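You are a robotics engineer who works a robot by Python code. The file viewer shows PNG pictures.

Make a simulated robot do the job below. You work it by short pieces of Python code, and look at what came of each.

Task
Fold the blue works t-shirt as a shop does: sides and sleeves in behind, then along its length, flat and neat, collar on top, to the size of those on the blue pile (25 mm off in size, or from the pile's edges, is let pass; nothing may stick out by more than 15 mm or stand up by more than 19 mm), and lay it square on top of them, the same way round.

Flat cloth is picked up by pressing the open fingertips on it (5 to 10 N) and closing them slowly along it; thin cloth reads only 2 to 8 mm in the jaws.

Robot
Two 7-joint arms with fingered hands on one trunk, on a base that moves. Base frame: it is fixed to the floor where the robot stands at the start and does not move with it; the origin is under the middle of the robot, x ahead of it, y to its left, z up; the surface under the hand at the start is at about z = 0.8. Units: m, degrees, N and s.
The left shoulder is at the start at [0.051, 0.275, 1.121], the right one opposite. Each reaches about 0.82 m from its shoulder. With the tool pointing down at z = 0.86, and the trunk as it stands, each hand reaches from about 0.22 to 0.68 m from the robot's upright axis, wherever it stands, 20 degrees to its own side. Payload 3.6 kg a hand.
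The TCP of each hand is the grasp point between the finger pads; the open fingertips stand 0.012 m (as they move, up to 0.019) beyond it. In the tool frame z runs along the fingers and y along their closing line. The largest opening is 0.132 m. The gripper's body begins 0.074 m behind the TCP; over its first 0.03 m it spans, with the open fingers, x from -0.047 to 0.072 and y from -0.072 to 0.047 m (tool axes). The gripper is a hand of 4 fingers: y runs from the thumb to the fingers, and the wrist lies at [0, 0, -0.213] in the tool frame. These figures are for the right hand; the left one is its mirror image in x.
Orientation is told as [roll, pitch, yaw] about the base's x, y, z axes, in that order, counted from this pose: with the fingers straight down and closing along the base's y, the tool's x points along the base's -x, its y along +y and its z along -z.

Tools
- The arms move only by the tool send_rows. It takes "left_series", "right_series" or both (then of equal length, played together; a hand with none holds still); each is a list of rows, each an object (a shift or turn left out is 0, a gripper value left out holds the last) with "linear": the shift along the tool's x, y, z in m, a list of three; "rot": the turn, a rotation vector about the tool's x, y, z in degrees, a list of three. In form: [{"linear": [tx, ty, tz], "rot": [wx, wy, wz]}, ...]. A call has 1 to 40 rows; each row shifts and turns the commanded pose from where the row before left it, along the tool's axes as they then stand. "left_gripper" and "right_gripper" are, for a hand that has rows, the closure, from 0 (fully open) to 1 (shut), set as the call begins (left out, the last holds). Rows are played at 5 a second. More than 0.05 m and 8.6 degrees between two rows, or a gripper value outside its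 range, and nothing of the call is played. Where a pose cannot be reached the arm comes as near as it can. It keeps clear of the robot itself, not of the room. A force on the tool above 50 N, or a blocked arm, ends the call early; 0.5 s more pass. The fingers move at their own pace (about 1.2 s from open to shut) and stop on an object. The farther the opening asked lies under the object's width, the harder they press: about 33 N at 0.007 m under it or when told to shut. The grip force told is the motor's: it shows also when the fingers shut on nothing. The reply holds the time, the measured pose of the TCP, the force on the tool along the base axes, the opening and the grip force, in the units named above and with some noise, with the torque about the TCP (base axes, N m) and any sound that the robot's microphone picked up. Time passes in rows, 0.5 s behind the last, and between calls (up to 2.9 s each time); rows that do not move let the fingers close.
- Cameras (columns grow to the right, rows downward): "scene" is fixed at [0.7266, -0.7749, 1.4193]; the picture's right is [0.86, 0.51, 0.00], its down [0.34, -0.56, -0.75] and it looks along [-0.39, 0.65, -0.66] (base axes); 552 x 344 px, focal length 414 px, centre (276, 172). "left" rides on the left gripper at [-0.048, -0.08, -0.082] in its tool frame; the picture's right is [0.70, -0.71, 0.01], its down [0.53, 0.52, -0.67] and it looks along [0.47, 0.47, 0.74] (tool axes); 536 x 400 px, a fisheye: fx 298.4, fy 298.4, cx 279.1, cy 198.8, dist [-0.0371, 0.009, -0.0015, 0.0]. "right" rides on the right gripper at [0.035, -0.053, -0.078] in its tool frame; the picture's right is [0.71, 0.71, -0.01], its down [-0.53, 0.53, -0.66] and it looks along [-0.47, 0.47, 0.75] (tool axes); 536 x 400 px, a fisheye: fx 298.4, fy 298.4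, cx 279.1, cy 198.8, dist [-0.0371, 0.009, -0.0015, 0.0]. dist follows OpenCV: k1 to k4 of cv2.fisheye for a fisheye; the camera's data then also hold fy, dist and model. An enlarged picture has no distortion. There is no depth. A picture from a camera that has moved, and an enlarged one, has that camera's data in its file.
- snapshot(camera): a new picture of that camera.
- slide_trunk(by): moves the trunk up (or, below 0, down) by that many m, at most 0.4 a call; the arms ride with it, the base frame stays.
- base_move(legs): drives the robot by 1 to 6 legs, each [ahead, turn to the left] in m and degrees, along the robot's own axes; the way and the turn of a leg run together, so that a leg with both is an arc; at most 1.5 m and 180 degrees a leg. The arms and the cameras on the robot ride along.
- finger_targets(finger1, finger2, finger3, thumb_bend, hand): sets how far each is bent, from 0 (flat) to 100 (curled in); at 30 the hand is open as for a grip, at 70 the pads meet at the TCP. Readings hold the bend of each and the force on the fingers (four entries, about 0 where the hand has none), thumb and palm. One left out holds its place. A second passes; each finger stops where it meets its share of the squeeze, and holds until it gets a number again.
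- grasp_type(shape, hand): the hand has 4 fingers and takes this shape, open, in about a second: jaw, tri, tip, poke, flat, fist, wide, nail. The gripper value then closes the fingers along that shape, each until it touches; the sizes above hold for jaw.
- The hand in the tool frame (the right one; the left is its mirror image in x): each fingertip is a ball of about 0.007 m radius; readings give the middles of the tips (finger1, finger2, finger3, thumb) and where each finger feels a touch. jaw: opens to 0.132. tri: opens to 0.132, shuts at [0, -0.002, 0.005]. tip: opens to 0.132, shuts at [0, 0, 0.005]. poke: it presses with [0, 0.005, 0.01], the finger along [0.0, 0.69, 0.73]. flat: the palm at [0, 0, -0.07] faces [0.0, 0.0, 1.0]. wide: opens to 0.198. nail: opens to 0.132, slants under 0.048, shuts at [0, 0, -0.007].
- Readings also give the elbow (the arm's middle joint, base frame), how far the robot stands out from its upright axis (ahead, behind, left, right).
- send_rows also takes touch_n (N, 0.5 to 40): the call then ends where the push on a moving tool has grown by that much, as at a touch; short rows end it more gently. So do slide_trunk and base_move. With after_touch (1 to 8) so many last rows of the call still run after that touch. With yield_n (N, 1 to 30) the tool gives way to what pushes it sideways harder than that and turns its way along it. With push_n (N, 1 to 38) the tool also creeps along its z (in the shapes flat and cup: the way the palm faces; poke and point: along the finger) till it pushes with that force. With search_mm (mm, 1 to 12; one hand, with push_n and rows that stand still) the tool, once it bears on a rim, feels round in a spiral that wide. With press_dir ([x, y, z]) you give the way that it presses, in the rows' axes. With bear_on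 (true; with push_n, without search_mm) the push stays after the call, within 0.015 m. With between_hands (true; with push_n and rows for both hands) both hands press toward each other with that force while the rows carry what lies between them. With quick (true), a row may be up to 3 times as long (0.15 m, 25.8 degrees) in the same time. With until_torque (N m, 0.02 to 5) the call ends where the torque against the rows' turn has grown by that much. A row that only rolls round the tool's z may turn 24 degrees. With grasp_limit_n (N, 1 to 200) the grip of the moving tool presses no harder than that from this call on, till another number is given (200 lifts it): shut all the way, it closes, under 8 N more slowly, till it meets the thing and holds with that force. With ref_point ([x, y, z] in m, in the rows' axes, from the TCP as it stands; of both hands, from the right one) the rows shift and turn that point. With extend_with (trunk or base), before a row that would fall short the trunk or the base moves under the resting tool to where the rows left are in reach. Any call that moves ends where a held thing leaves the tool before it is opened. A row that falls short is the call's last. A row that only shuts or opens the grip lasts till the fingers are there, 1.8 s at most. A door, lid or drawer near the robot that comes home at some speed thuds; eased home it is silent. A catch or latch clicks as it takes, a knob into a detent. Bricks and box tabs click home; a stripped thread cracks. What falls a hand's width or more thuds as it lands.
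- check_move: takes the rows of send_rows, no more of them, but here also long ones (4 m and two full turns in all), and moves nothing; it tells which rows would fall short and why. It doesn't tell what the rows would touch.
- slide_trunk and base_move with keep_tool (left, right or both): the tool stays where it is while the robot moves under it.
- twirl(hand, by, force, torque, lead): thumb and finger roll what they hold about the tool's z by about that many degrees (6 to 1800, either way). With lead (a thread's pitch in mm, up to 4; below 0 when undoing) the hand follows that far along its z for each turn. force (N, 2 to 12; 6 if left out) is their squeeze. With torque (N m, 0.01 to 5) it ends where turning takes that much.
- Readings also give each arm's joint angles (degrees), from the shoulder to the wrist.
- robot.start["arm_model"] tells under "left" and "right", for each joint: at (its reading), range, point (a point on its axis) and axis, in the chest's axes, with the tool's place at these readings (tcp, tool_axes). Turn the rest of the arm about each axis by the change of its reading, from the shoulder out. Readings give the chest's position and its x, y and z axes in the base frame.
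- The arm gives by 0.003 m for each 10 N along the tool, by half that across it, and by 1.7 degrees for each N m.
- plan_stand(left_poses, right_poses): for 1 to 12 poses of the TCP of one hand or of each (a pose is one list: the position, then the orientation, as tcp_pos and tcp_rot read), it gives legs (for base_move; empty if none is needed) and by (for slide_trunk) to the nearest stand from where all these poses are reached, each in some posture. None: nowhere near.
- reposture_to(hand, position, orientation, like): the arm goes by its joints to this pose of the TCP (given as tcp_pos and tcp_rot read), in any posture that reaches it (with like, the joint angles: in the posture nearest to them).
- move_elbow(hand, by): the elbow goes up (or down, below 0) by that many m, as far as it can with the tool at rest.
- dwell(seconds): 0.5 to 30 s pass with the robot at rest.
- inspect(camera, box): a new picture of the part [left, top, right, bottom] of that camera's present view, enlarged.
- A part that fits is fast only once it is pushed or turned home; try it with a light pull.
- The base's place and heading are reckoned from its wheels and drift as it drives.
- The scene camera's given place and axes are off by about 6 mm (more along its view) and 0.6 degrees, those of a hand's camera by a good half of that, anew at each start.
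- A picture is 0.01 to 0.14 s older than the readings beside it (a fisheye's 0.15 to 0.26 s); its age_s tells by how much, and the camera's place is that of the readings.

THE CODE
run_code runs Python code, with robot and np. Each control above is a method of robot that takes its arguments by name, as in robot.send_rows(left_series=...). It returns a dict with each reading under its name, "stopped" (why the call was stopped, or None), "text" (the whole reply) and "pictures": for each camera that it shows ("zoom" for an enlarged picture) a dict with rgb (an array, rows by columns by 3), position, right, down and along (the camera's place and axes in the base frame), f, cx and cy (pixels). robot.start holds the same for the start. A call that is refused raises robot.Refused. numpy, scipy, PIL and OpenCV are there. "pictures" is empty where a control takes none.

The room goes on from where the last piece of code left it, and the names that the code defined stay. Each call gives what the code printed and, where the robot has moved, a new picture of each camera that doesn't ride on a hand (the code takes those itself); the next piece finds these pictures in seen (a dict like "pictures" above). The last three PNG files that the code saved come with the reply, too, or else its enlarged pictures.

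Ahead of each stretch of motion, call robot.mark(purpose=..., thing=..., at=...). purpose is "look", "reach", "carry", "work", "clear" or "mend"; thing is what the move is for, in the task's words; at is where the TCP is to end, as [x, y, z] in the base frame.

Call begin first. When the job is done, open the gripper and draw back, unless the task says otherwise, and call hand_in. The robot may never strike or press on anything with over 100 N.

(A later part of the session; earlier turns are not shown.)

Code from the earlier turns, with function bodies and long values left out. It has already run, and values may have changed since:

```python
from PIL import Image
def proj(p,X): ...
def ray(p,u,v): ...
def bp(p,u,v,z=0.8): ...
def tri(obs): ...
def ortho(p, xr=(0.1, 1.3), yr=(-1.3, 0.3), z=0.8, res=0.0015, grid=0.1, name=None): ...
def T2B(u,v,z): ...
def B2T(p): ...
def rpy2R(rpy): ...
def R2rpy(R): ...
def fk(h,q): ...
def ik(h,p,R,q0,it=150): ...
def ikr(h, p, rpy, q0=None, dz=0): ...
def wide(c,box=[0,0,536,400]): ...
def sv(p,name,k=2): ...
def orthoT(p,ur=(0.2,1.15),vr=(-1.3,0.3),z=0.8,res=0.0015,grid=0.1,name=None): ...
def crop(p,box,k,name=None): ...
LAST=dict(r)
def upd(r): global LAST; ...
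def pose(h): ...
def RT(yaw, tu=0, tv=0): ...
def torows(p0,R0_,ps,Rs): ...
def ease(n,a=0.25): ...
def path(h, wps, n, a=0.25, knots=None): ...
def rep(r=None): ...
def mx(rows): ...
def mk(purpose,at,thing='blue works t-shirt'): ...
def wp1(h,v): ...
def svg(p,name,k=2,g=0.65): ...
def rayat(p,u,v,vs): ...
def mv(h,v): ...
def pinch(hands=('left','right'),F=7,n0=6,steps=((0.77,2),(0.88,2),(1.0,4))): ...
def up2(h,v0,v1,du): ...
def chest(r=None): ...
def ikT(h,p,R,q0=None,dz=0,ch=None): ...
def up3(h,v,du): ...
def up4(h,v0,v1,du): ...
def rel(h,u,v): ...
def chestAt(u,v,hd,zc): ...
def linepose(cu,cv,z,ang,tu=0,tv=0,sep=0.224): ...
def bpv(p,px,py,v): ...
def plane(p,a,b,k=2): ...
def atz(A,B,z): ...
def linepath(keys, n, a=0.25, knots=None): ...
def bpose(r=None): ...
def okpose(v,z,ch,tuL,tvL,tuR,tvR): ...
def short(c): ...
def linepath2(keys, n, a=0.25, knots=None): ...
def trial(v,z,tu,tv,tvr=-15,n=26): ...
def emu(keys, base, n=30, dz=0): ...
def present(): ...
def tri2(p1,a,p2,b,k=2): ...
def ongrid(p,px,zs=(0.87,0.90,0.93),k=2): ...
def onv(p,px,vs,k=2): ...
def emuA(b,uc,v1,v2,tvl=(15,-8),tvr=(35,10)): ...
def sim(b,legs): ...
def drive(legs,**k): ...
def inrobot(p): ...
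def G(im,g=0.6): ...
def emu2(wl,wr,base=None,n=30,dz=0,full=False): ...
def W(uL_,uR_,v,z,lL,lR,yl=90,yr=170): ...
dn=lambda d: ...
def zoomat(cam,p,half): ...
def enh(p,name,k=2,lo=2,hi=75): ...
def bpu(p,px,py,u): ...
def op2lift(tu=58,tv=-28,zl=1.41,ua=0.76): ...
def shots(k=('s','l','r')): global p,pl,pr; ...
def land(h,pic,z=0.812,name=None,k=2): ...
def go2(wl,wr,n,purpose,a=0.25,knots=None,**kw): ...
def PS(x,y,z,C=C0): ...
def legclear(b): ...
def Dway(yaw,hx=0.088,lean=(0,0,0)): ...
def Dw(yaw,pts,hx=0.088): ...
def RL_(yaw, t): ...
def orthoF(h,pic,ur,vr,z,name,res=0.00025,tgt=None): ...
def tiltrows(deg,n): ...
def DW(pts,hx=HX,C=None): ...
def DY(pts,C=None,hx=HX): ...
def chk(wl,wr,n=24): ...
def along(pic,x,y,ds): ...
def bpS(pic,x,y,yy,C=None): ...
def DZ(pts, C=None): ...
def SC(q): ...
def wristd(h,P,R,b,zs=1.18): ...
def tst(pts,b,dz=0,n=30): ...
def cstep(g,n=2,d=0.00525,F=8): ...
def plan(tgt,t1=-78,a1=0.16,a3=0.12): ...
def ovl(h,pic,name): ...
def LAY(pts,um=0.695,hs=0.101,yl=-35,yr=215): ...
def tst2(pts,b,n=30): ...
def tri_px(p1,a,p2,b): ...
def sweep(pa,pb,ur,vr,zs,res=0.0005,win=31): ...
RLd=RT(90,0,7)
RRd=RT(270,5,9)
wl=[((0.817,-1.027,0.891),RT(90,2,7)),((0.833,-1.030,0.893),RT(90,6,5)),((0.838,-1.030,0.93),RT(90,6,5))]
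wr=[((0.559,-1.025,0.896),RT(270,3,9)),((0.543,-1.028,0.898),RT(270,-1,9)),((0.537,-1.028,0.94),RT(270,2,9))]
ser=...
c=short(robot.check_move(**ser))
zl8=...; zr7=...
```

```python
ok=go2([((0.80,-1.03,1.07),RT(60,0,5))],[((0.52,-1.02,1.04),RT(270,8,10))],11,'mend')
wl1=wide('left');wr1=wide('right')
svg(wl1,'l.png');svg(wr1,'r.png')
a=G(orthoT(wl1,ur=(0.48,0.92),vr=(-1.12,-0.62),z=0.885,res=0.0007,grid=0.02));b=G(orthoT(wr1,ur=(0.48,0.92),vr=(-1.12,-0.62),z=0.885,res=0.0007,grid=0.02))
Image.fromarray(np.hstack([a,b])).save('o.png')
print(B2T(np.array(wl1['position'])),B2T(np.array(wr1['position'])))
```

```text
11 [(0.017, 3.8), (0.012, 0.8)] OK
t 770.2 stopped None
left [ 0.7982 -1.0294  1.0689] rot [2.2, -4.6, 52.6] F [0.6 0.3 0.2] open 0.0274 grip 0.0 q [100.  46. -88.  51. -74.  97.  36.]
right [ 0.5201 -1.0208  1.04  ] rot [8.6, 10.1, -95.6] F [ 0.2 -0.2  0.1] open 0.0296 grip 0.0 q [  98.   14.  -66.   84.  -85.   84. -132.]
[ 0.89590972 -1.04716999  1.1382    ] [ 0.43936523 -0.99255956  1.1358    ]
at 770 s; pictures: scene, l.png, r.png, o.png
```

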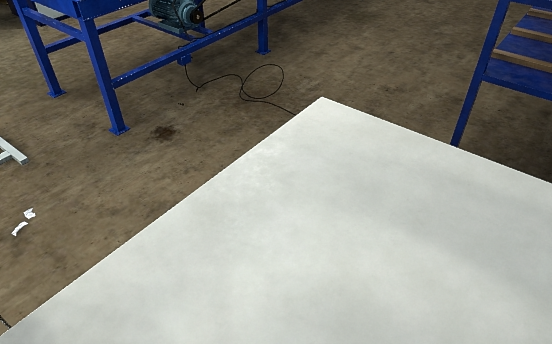

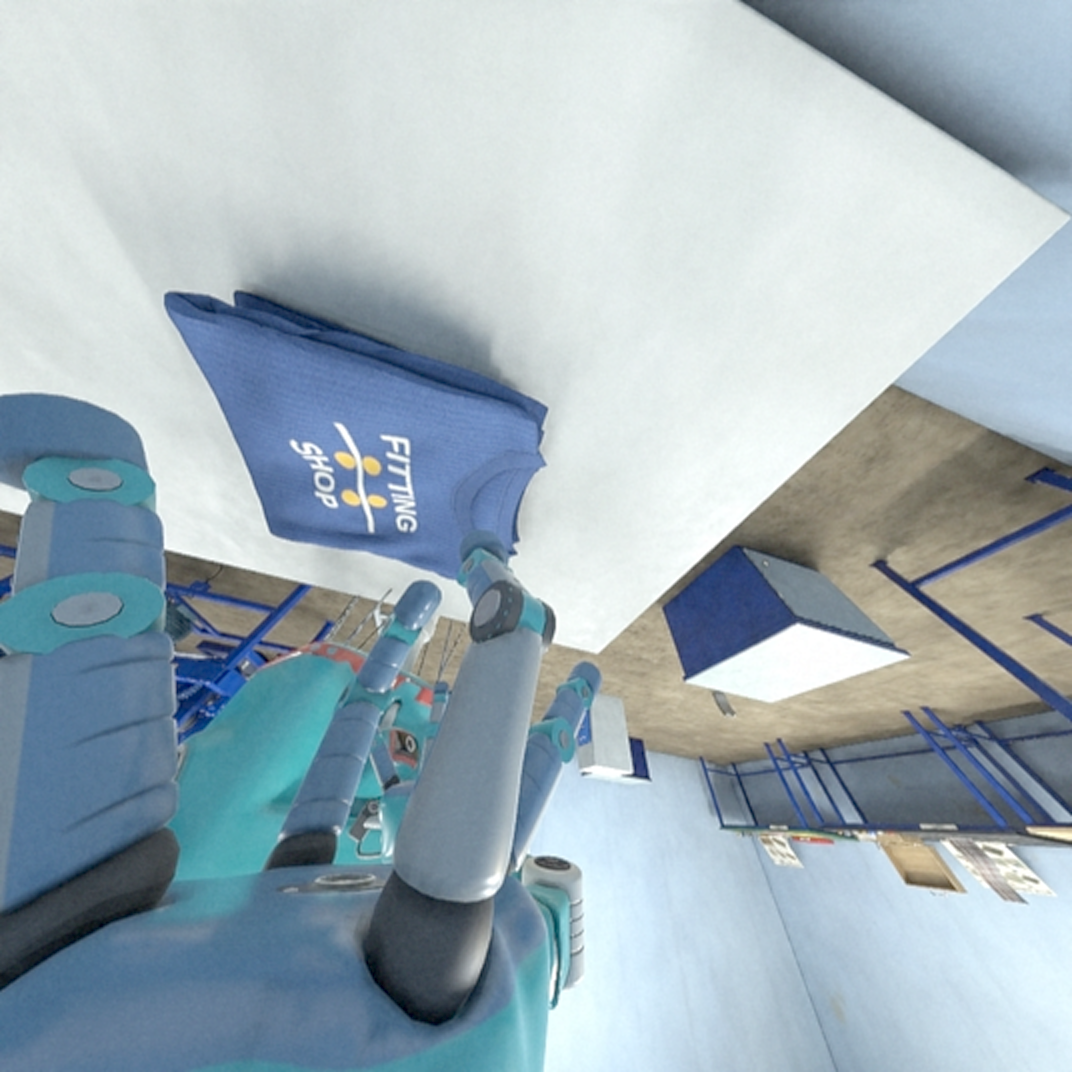

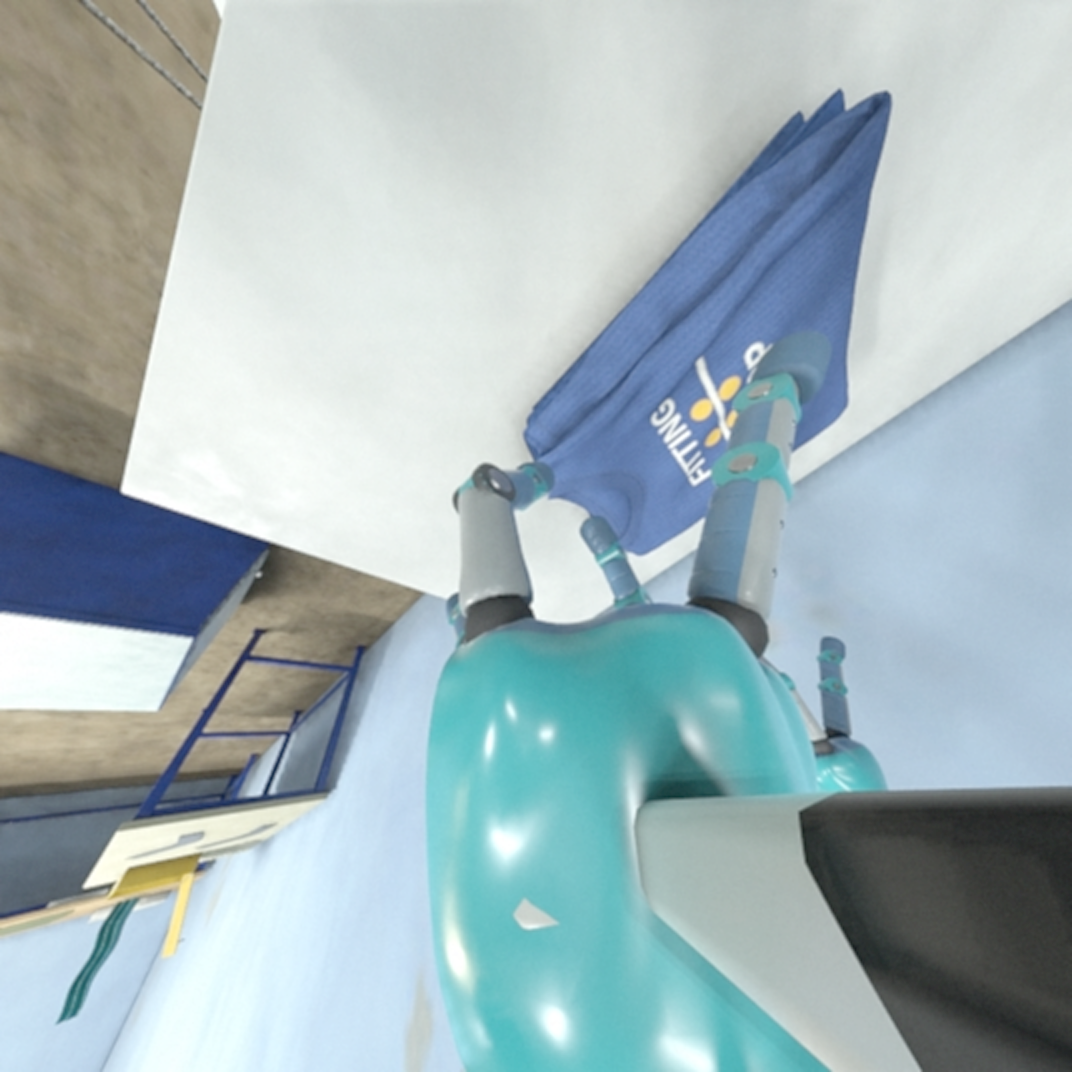

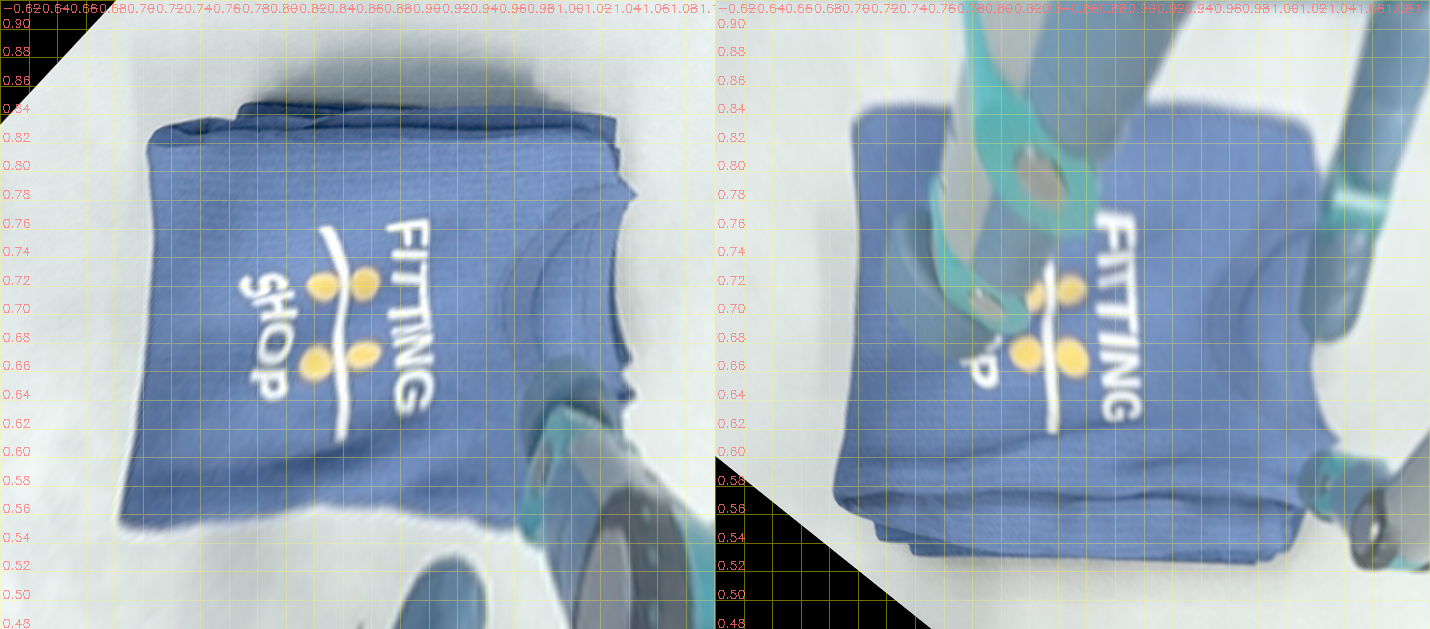

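```python
zlA=zoomat('left',(0.70,-0.87,0.885),150);svg(zlA,'a.png')
zrA=zoomat('right',(0.58,-0.80,0.885),110);svg(zrA,'b.png')
zrB=zoomat('right',(0.60,-0.96,0.885),100);svg(zrB,'c.png')
```

```text
at 770 s; pictures: a.png, b.png, c.png
```

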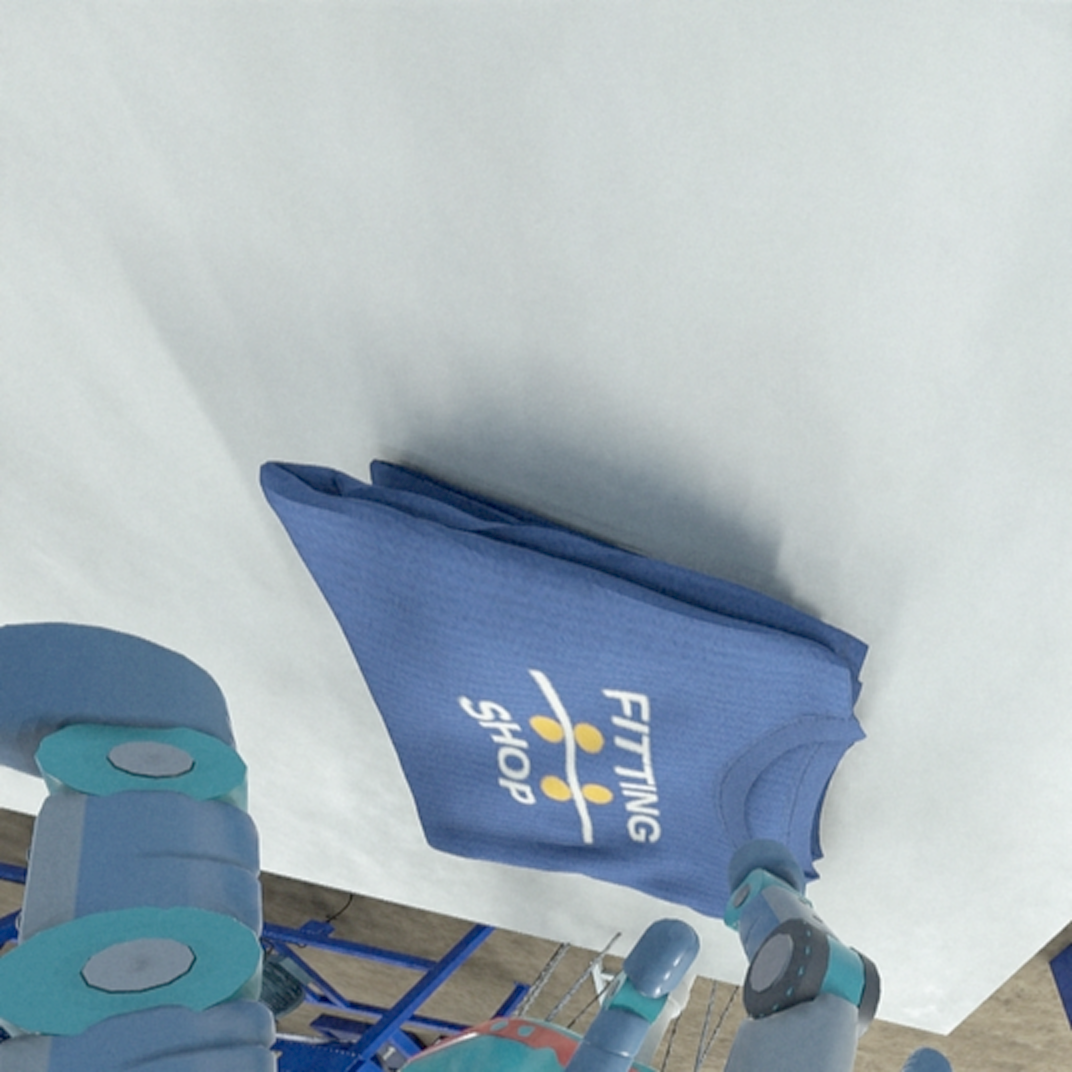

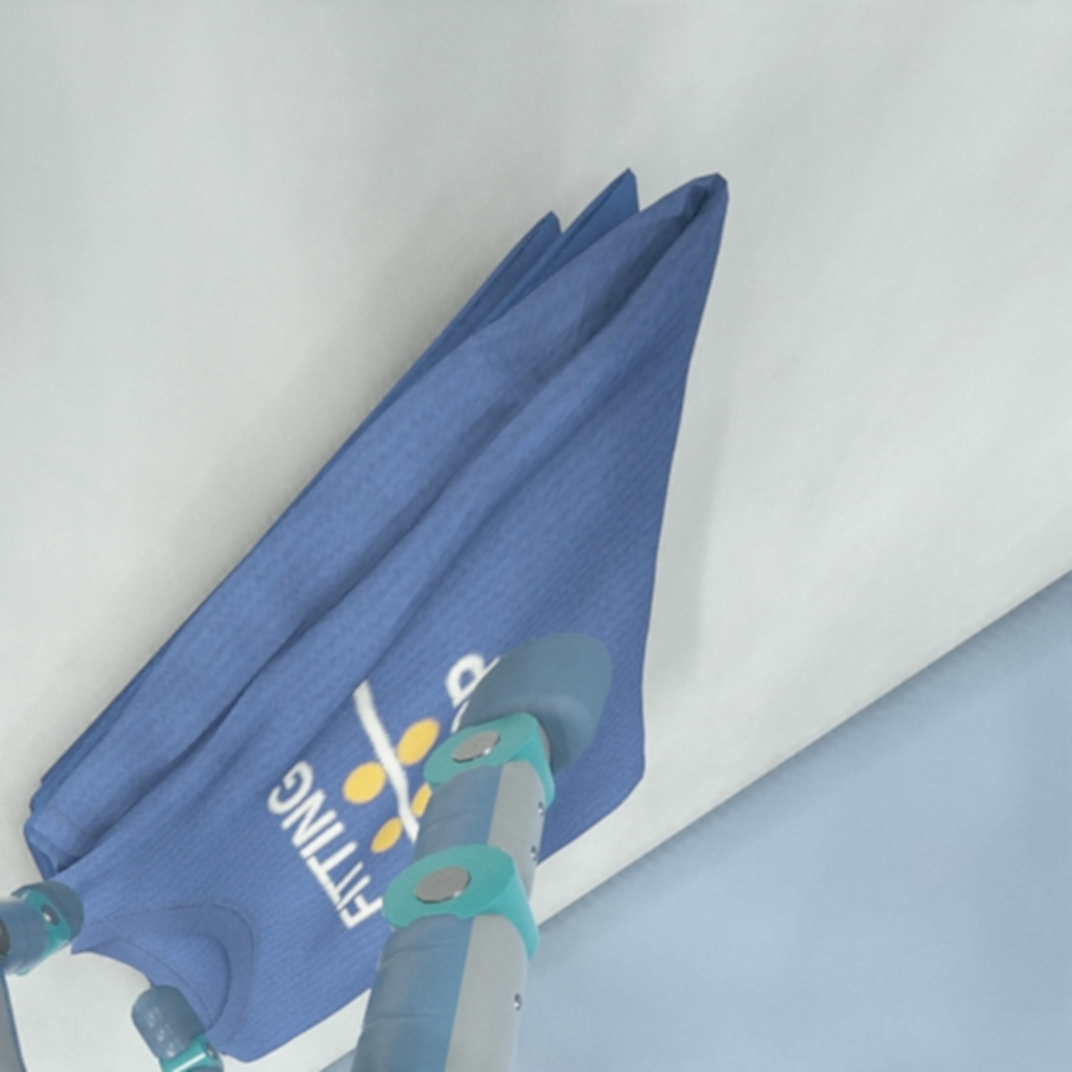

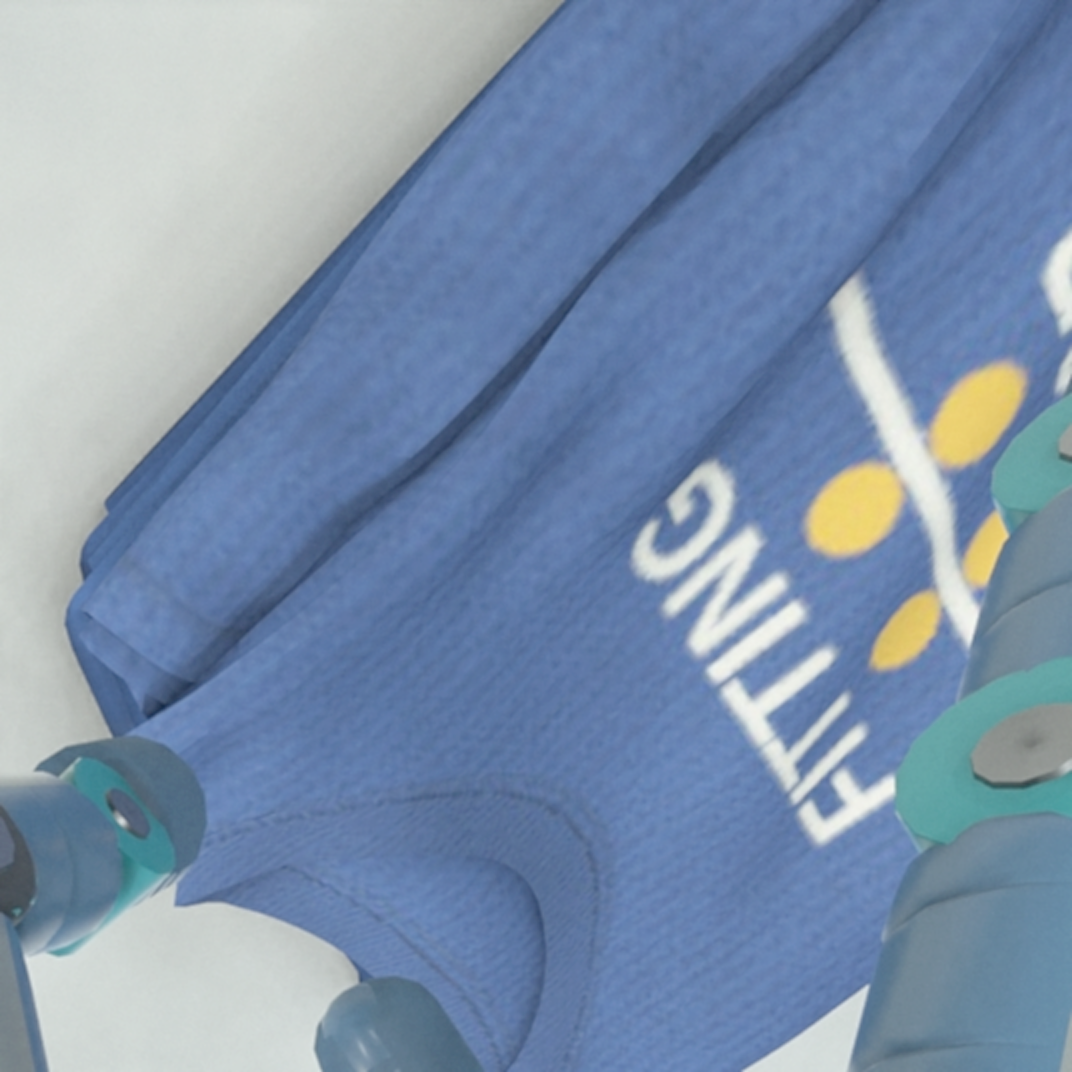

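```python
for nm,a,b in (('dot near shop',(556,788),(418,742)),('dot near fit',(597,794),(363,785)),('dot far fit',(588,738),(386,835)),('line near',(588,841),(362,683)),('F top',(645,692),(348,928)),('G',(648,841),(295,765)),('fold near',(432,847),(727,185)),('fold far',(263,478),(643,775)),('neck',(742,795),(230,960)),('far sh',(850,680),(245,1060))):
    print(nm,tri2(zlA,a,zrA,b))
for q in ((690,220),(620,310),(540,385),(440,505),(330,610),(215,730),(110,830),(55,875)):
    print('top edge',[B2T(bp(zrA,q[0]/2,q[1]/2,z)).round(3) for z in (0.878,0.885,0.892)])
for q in ((690,182),(620,222),(480,330),(390,400),(300,495),(200,605),(120,730),(35,822)):
    print('hem edge',[B2T(bp(zrA,q[0]/2,q[1]/2,z)).round(3) for z in (0.85,0.858,0.866)])
print('pile',B2T(bp(zrA,552/2,212/2,0.806)).round(3),B2T(bp(zrA,629/2,168/2,0.84)).round(3),B2T(bp(zrA,41/2,780/2,0.803)).round(3))
```

```text
dot near shop (array([ 0.669, -0.843,  0.89 ]), np.float64(0.005))
dot near fit (array([ 0.67 , -0.872,  0.885]), np.float64(0.004))
dot far fit (array([ 0.718, -0.87 ,  0.883]), np.float64(0.005))
line near (array([ 0.615, -0.858,  0.887]), np.float64(0.005))
F top (array([ 0.768, -0.916,  0.885]), np.float64(0.005))
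G (array([ 0.627, -0.903,  0.881]), np.float64(0.015))
fold near (array([ 0.566, -0.719,  0.897]), np.float64(0.003))
fold far (array([ 0.824, -0.725,  0.889]), np.float64(0.008))
neck (array([ 0.711, -0.989,  0.888]), np.float64(0.001))
far sh (array([ 0.818, -1.04 ,  0.892]), np.float64(0.013))
top edge [array([ 0.576, -0.706,  0.878]), array([ 0.572, -0.713,  0.885]), array([ 0.568, -0.721,  0.892])]
top edge [array([ 0.58 , -0.728,  0.878]), array([ 0.577, -0.736,  0.885]), array([ 0.573, -0.743,  0.892])]
top edge [array([ 0.578, -0.758,  0.878]), array([ 0.574, -0.764,  0.885]), array([ 0.57 , -0.77 ,  0.892])]
top edge [array([ 0.583, -0.8  ,  0.878]), array([ 0.579, -0.805,  0.885]), array([ 0.575, -0.81 ,  0.892])]
top edge [array([ 0.58 , -0.853,  0.878]), array([ 0.576, -0.856,  0.885]), array([ 0.572, -0.86 ,  0.892])]
top edge [array([ 0.58 , -0.919,  0.878]), array([ 0.576, -0.921,  0.885]), array([ 0.572, -0.923,  0.892])]
top edge [array([ 0.576, -0.99 ,  0.878]), array([ 0.572, -0.99 ,  0.885]), array([ 0.569, -0.99 ,  0.892])]
top edge [array([ 0.57 , -1.028,  0.878]), array([ 0.567, -1.028,  0.885]), array([ 0.563, -1.027,  0.892])]
hem edge [array([ 0.579, -0.676,  0.85 ]), array([ 0.575, -0.684,  0.858]), array([ 0.571, -0.693,  0.866])]
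hem edge [array([ 0.569, -0.701,  0.85 ]), array([ 0.565, -0.709,  0.858]), array([ 0.562, -0.717,  0.866])]
hem edge [array([ 0.556, -0.753,  0.85 ]), array([ 0.552, -0.76 ,  0.858]), array([ 0.549, -0.767,  0.866])]
hem edge [array([ 0.546, -0.791,  0.85 ]), array([ 0.543, -0.796,  0.858]), array([ 0.54 , -0.802,  0.866])]
hem edge [array([ 0.544, -0.834,  0.85 ]), array([ 0.541, -0.838,  0.858]), array([ 0.538, -0.842,  0.866])]
hem edge [array([ 0.542, -0.889,  0.85 ]), array([ 0.539, -0.892,  0.858]), array([ 0.536, -0.895,  0.866])]
hem edge [array([ 0.553, -0.951,  0.85 ]), array([ 0.55 , -0.952,  0.858]), array([ 0.547, -0.953,  0.866])]
hem edge [array([ 0.551, -1.017,  0.85 ]), array([ 0.548, -1.017,  0.858]), array([ 0.545, -1.016,  0.866])]
pile [ 0.562 -0.683  0.806] [ 0.561 -0.687  0.84 ] [ 0.554 -1.     0.803]
at 770 s; pictures: none, as the robot has not moved
```

```python
RLn=RT(-90,12,0);RRw=RT(290,5,18)
print(emu2([((0.70,-0.93,1.05),RT(-10,5,0)),((0.548,-0.86,0.93),RLn),((0.548,-0.86,0.872),RLn),((0.585,-0.86,0.875),RT(-90,20,0)),((0.55,-0.86,0.92),RT(-90,10,0))],[((0.505,-1.11,1.03),RT(280,5,15)),((0.50,-1.14,1.02),RRw)]+[((0.50,-1.14,1.02),RRw)]*3,n=40,full=True))
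```

```text
left hand would fall short: row 15, 16, 17, 18, 19, 20, 21, 39, 40 (row 15: joint 4, 6 at its end (1 is at the shoulder); short by 0.014 m and 6.0 degrees; the last pose is in reach with the trunk moved by -0.05 m; with extend_with the robot looks for a place
at 770 s; pictures: scene
```

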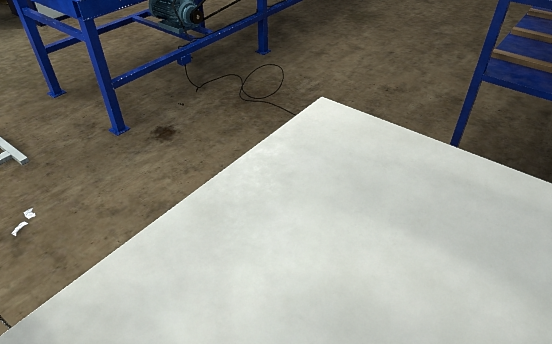

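```python
def tst(Rn,R2,base=None,rw=(0.50,-1.14,1.02)):
    return emu2([((0.70,-0.93,1.05),RT(-10,0,3)),((0.548,-0.86,0.935),Rn),((0.548,-0.86,0.872),Rn),((0.585,-0.86,0.875),R2),((0.55,-0.86,0.925),Rn)],[((0.505,-1.11,1.03),RT(280,5,15)),(rw,RRw)]+[(rw,RRw)]*3,n=40,base=base)
print(tst(RT(-90,0,0),RT(-90,10,0)))
print(tst(RT(-90,3,7),RT(-90,12,7)))
b=np.array(bpose(),float);b2=b.copy();b2[2]=-27
print(tst(RT(-90,10,0),RT(-90,20,0),b2,(0.50,-1.12,1.02)))
```

```text
OK
OK
OK
at 770 s; pictures: scene
```

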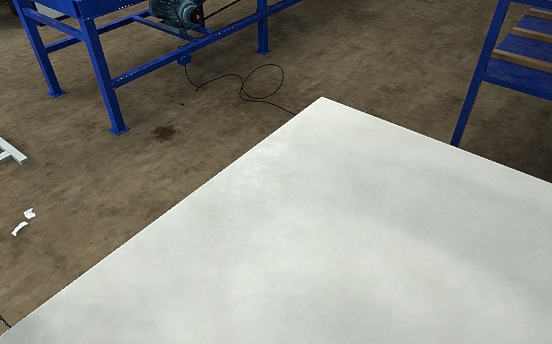

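```python
RLn=RT(-90,0,0)
ok=go2([((0.70,-0.93,1.05),RT(-10,0,3)),((0.545,-0.86,0.925),RLn)],[((0.505,-1.11,1.03),RT(280,5,15)),((0.50,-1.14,1.02),RRw)],22,'mend',knots=[0,0.46,1],left_gripper=0.83)
if ok:
    zl1=zoomat('left',(0.56,-0.86,0.87),150);svg(zl1,'a.png')
    zr1=zoomat('right',(0.56,-0.88,0.87),80);svg(zr1,'b.png')
    wl2=wide('left');svg(wl2,'l.png')
```

```text
25 [(0.023, 8.1), (0.012, 1.3)] OK
t 775.7 stopped None
left [ 0.5446 -0.8611  0.9229] rot [0.2, -0.6, -97.5] F [ 0.4 -0.   0.3] open 0.0217 grip 0.0 q [ 79.  76. -84. 143. -96.  75. -54.]
right [ 0.4999 -1.1402  1.0191] rot [11.1, 15.3, -75.2] F [ 0.1 -0.2  0.2] open 0.0296 grip 0.1 q [  87.   28.  -62.   83.  -79.   86. -170.]
at 776 s; pictures: scene, a.png, b.png, l.png
```

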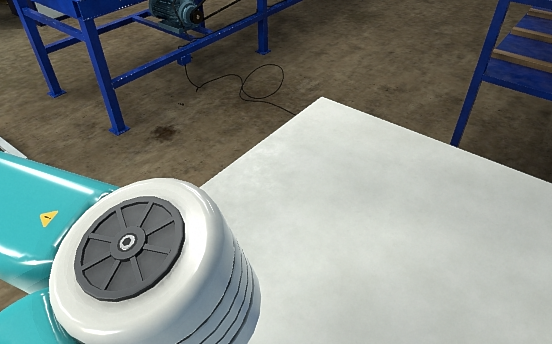

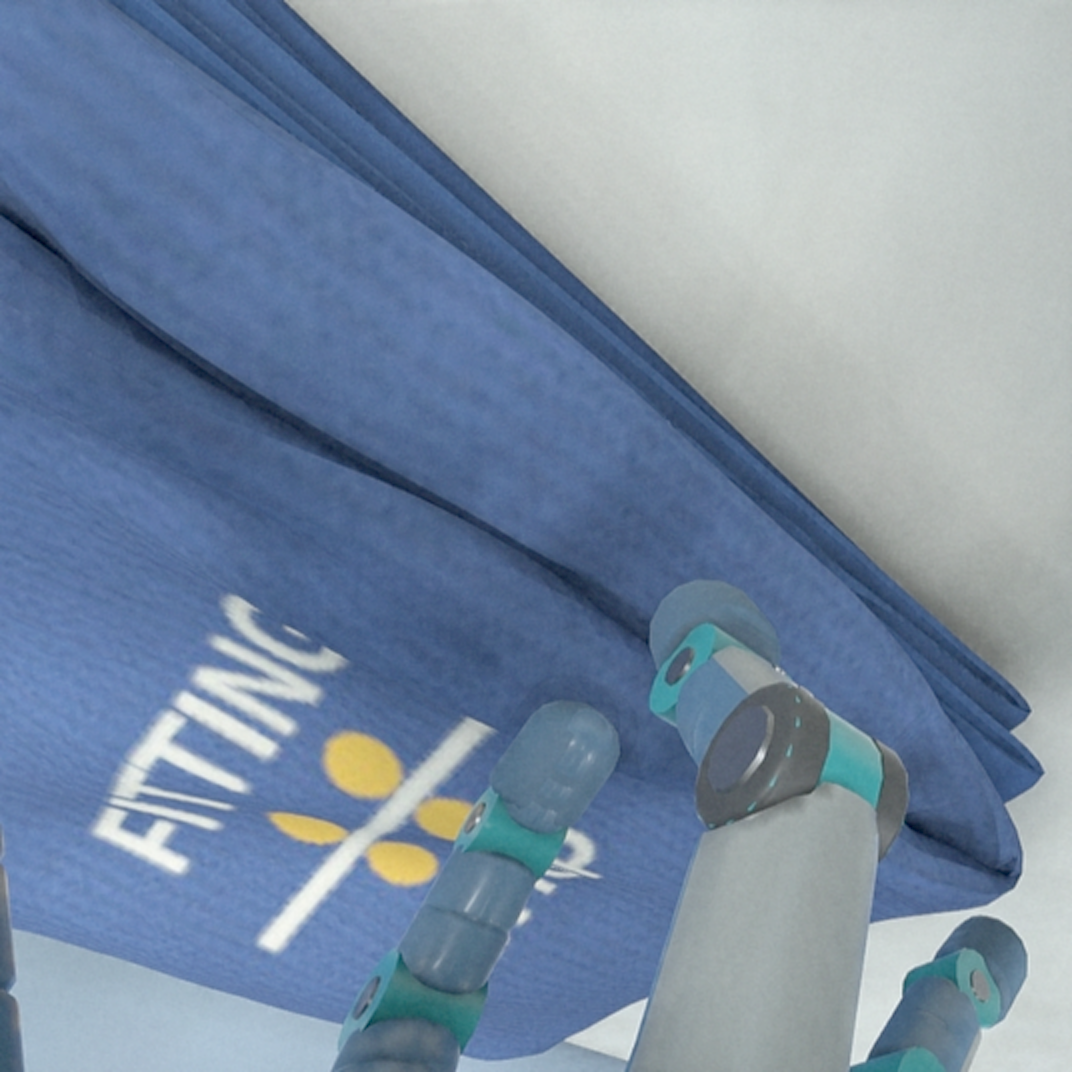

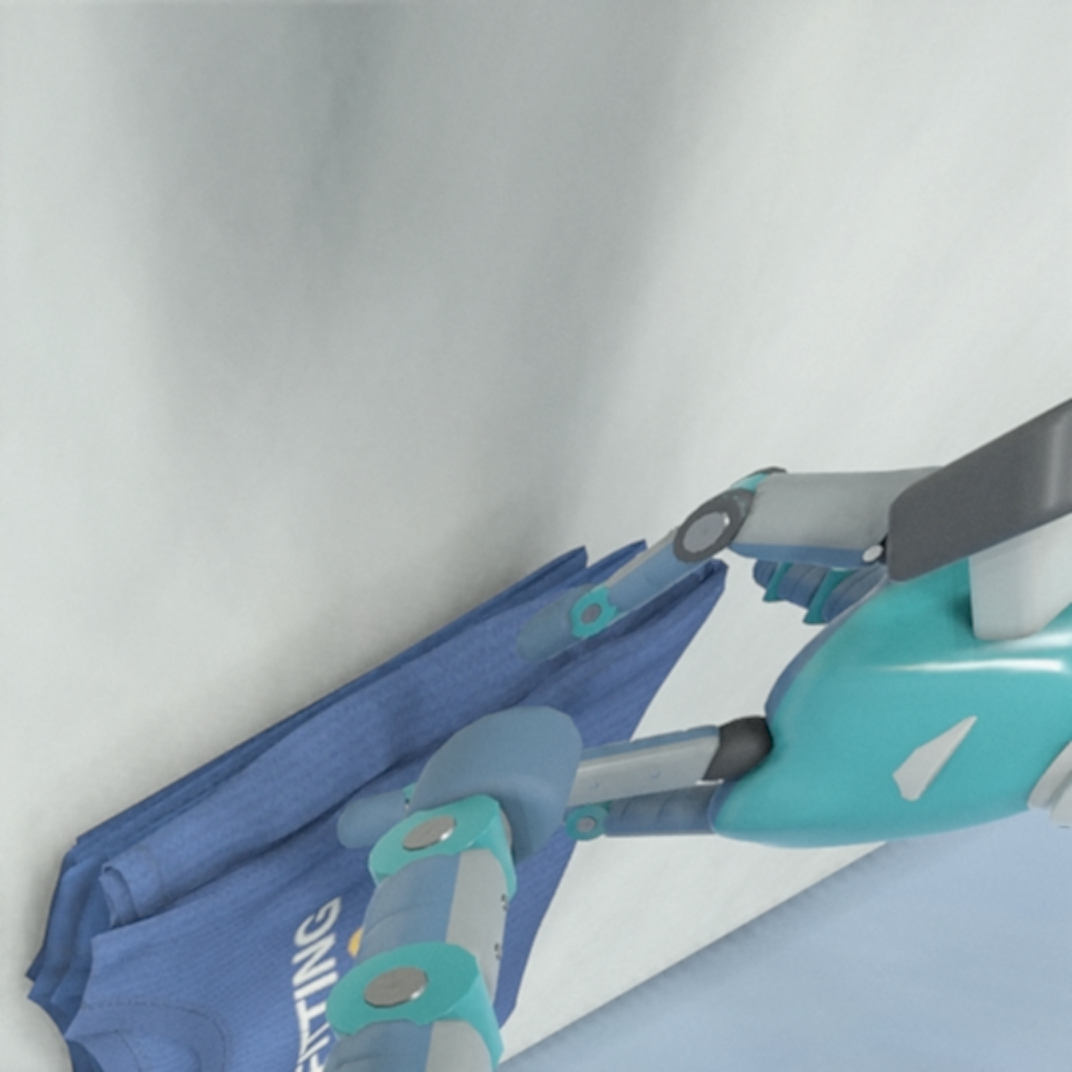

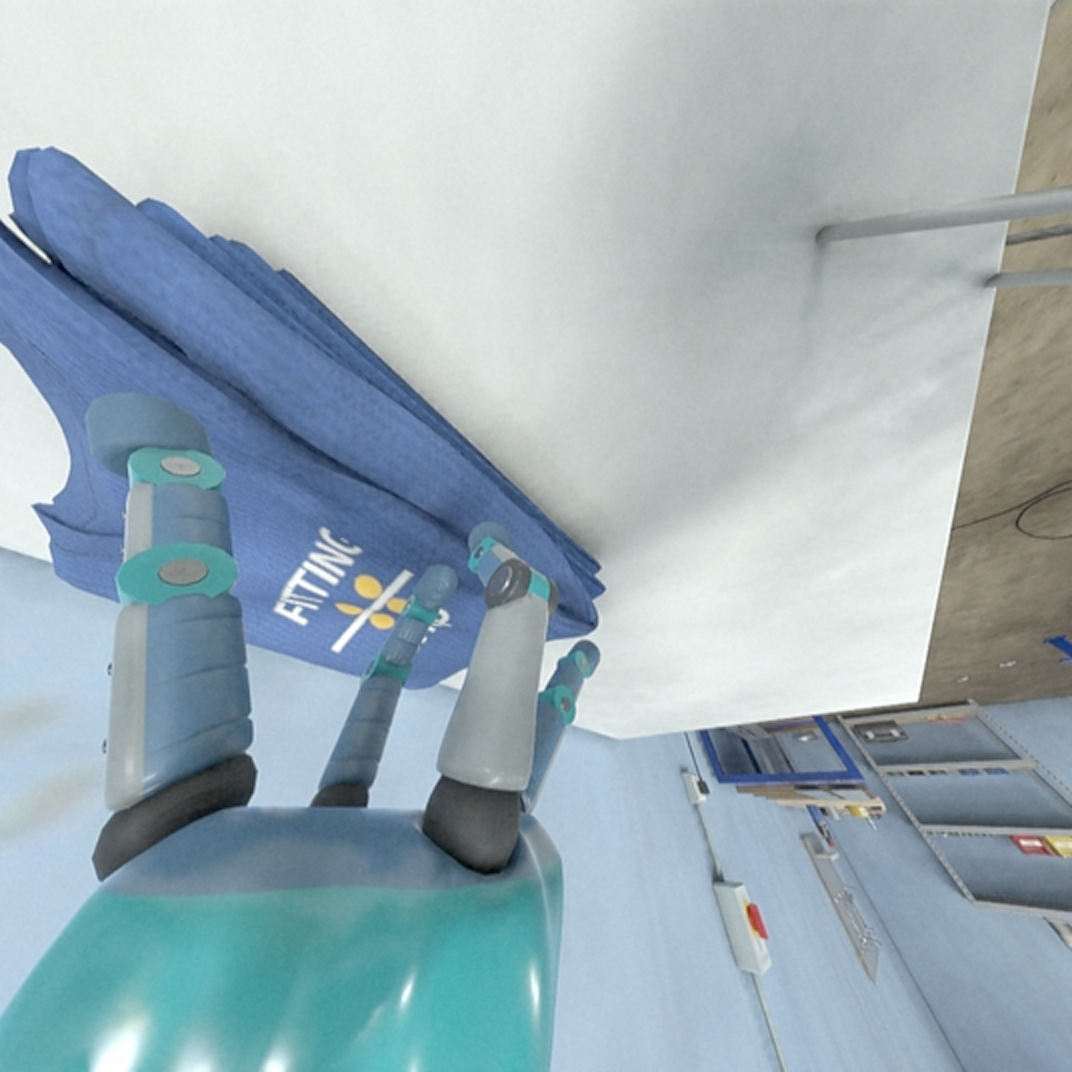

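```python
print('elbow',B2T(np.array(LAST['left_elbow'])).round(3),'scene cam',B2T(np.array([0.7266,-0.7749,1.4193])).round(3),'chest',LAST['chest position'],LAST['trunk travel left (down, up)'])
def rays(pic,pts,k=2):
    o=B2T(np.array(pic['position']));out=[]
    for q in pts:
        d=B2T(ray(pic,q[0]/k,q[1]/k));out.append(d/np.linalg.norm(d))
    return o,np.array(out)
def uz(pic,pts,zs):
    for q in pts: print('  ',q,[tuple(map(float,B2T(bp(pic,q[0]/2,q[1]/2,z))[:2].round(3))) for z in zs])
print('top edge, left cam z=.875,.88,.885');uz(zl1,[(80,275),(230,385),(400,487),(560,575),(640,640),(910,830)],(0.875,0.88,0.885))
print('hem edge z=.85,.856,.862');uz(zl1,[(150,35),(350,175),(520,295),(700,450),(850,585),(940,705)],(0.85,0.856,0.862))
print('pile bottom z=.804');uz(zl1,[(285,0),(600,300),(850,535),(1030,708)],(0.804,))
print(tri2(zl1,(478,722),zlA,(588,841)),tri2(zl1,(363,765),zlA,(597,794)),tri2(zl1,(270,945),zlA,(535,672)),tri2(zl1,(400,863),zlA,(545,728)),tri2(zl1,(1018,875),zlA,(432,847)))
```

```text
elbow [ 0.681 -0.615  1.213] scene cam [ 0.818 -0.678  1.419] chest [0.0537, -0.8749, 1.1569] [-0.434, 0.241]
top edge, left cam z=.875,.88,.885
   (80, 275) [(0.574, -0.969), (0.569, -0.966), (0.564, -0.964)]
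   (230, 385) [(0.577, -0.945), (0.572, -0.943), (0.567, -0.942)]
   (400, 487) [(0.576, -0.913), (0.571, -0.913), (0.566, -0.912)]
   (560, 575) [(0.573, -0.878), (0.568, -0.879), (0.563, -0.88)]
   (640, 640) [(0.577, -0.853), (0.572, -0.855), (0.567, -0.857)]
   (910, 830) [(0.584, -0.744), (0.579, -0.75), (0.574, -0.756)]
hem edge z=.85,.856,.862
   (150, 35) [(0.543, -0.981), (0.539, -0.978), (0.536, -0.975)]
   (350, 175) [(0.54, -0.95), (0.536, -0.948), (0.533, -0.946)]
   (520, 295) [(0.537, -0.917), (0.533, -0.916), (0.53, -0.916)]
   (700, 450) [(0.538, -0.87), (0.535, -0.871), (0.532, -0.872)]
   (850, 585) [(0.542, -0.816), (0.538, -0.819), (0.535, -0.822)]
   (940, 705) [(0.555, -0.761), (0.551, -0.766), (0.547, -0.772)]
pile bottom z=.804
   (285, 0) [(0.542, -0.986)]
   (600, 300) [(0.547, -0.906)]
   (850, 535) [(0.553, -0.805)]
   (1030, 708) [(0.561, -0.691)]
(array([ 0.619, -0.867,  0.889]), np.float64(0.008)) (array([ 0.67 , -0.879,  0.883]), np.float64(0.009)) (array([ 0.769, -0.864,  0.9  ]), np.float64(0.008)) (array([ 0.719, -0.849,  0.882]), np.float64(0.009)) (array([ 0.563, -0.718,  0.891]), np.float64(0.005))
at 776 s; pictures: none, as the robot has not moved
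```

```python
robot.mark(purpose='mend',thing='blue works t-shirt',at=list(T2B(0.543,-0.874,0.874)))
upd(robot.send_rows(left_series=path('left',[((0.540,-0.872,0.892),RLn),((0.543,-0.874,0.874),RLn)],7)));rep();print(LAST['left_finger forces'])
zl2=zoomat('left',(0.55,-0.875,0.868),150);svg(zl2,'a.png')
zr2=zoomat('right',(0.55,-0.90,0.87),55);svg(zr2,'b.png')
```

```text
t 777.4 stopped None
left [ 0.5432 -0.874   0.8748] rot [0.4, 0.0, -97.3] F [-0.1  0.7  1.7] open 0.0217 grip 0.0 q [  74.   69.  -87.  139. -105.   74.  -52.]
right [ 0.4998 -1.14    1.0194] rot [11.1, 15.3, -75.2] F [0.1 0.1 0.2] open 0.0296 grip 0.1 q [  87.   28.  -62.   83.  -79.   86. -170.]
[0.0, 0.1, 0.0, 0.0, 0.0, 0.1]
at 777 s; pictures: scene, a.png, b.png
```

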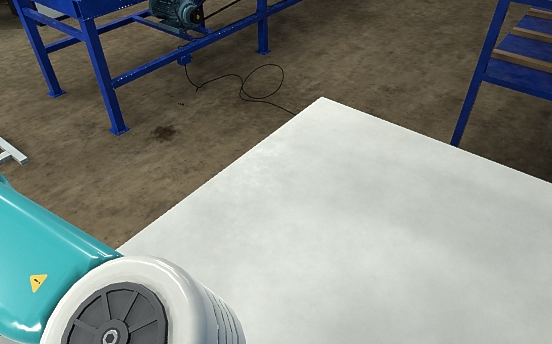

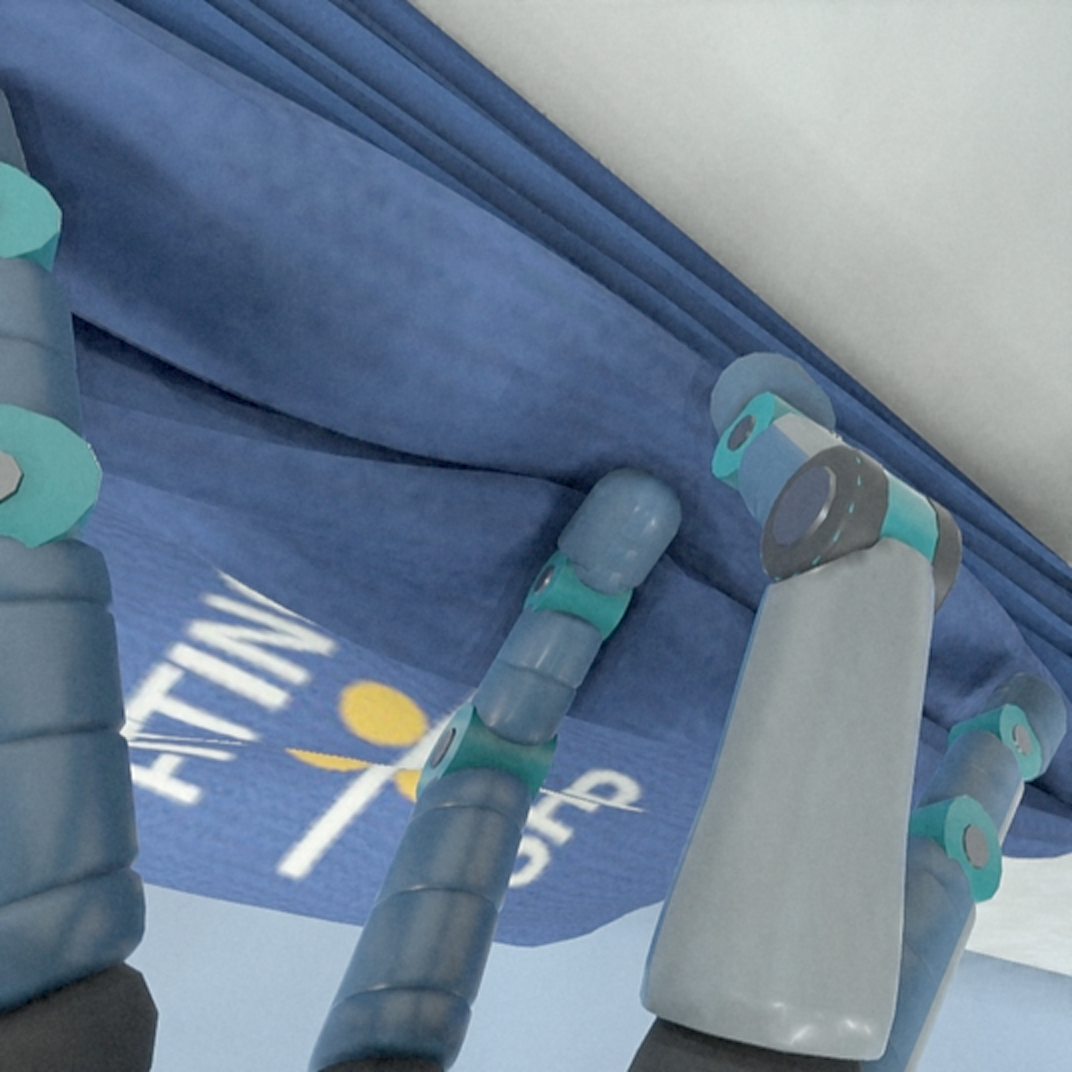

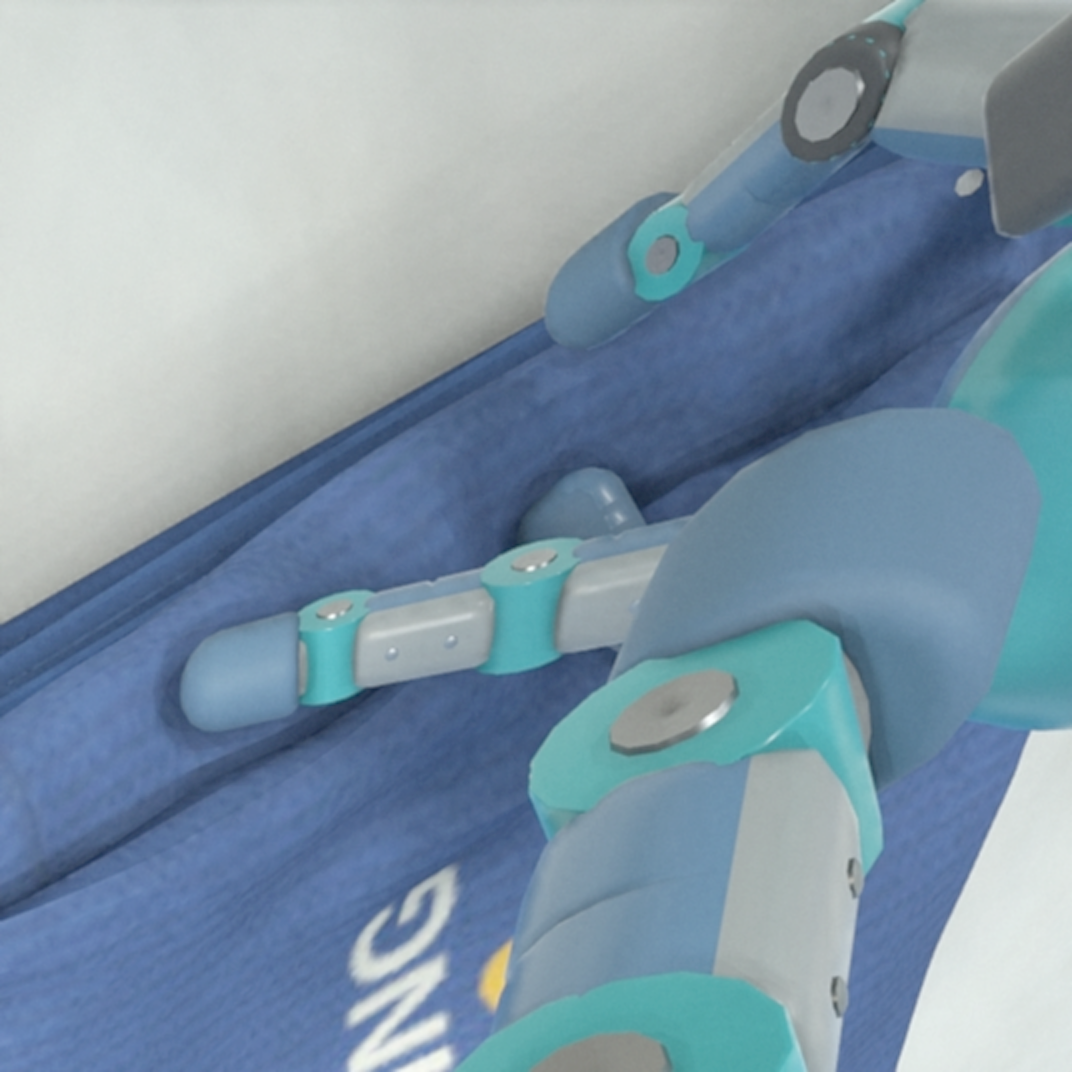

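```python
robot.mark(purpose='mend',thing='blue works t-shirt',at=list(T2B(0.556,-0.874,0.874)))
upd(robot.send_rows(left_series=path('left',[((0.556,-0.874,0.8745),RT(-90,3,0))],5)));rep();print(LAST['left_finger forces'])
zl3=zoomat('left',(0.562,-0.875,0.868),150);svg(zl3,'a.png')
zr3=zoomat('right',(0.55,-0.90,0.87),55);svg(zr3,'b.png')
A=G(orthoT(zl2,ur=(0.51,0.60),vr=(-0.99,-0.80),z=0.858,res=0.00025,grid=0.01));Bb=G(orthoT(zl3,ur=(0.51,0.60),vr=(-0.99,-0.80),z=0.858,res=0.00025,grid=0.01))
Image.fromarray(np.vstack([A,Bb])).save('o.png')
```

```text
t 778.8 stopped None
left [ 0.5557 -0.8739  0.8743] rot [3.0, -0.1, -97.1] F [-1.2 -0.8  2.5] open 0.0209 grip 0.1 q [  74.   70.  -88.  138. -107.   75.  -52.]
right [ 0.4998 -1.1403  1.0193] rot [11.1, 15.3, -75.2] F [ 0.2 -0.1  0.2] open 0.0296 grip 0.1 q [  87.   28.  -62.   83.  -79.   86. -170.]
[0.1, 0.0, 0.0, 0.0, 0.0, 0.0]
at 780 s; pictures: scene, a.png, b.png, o.png
```

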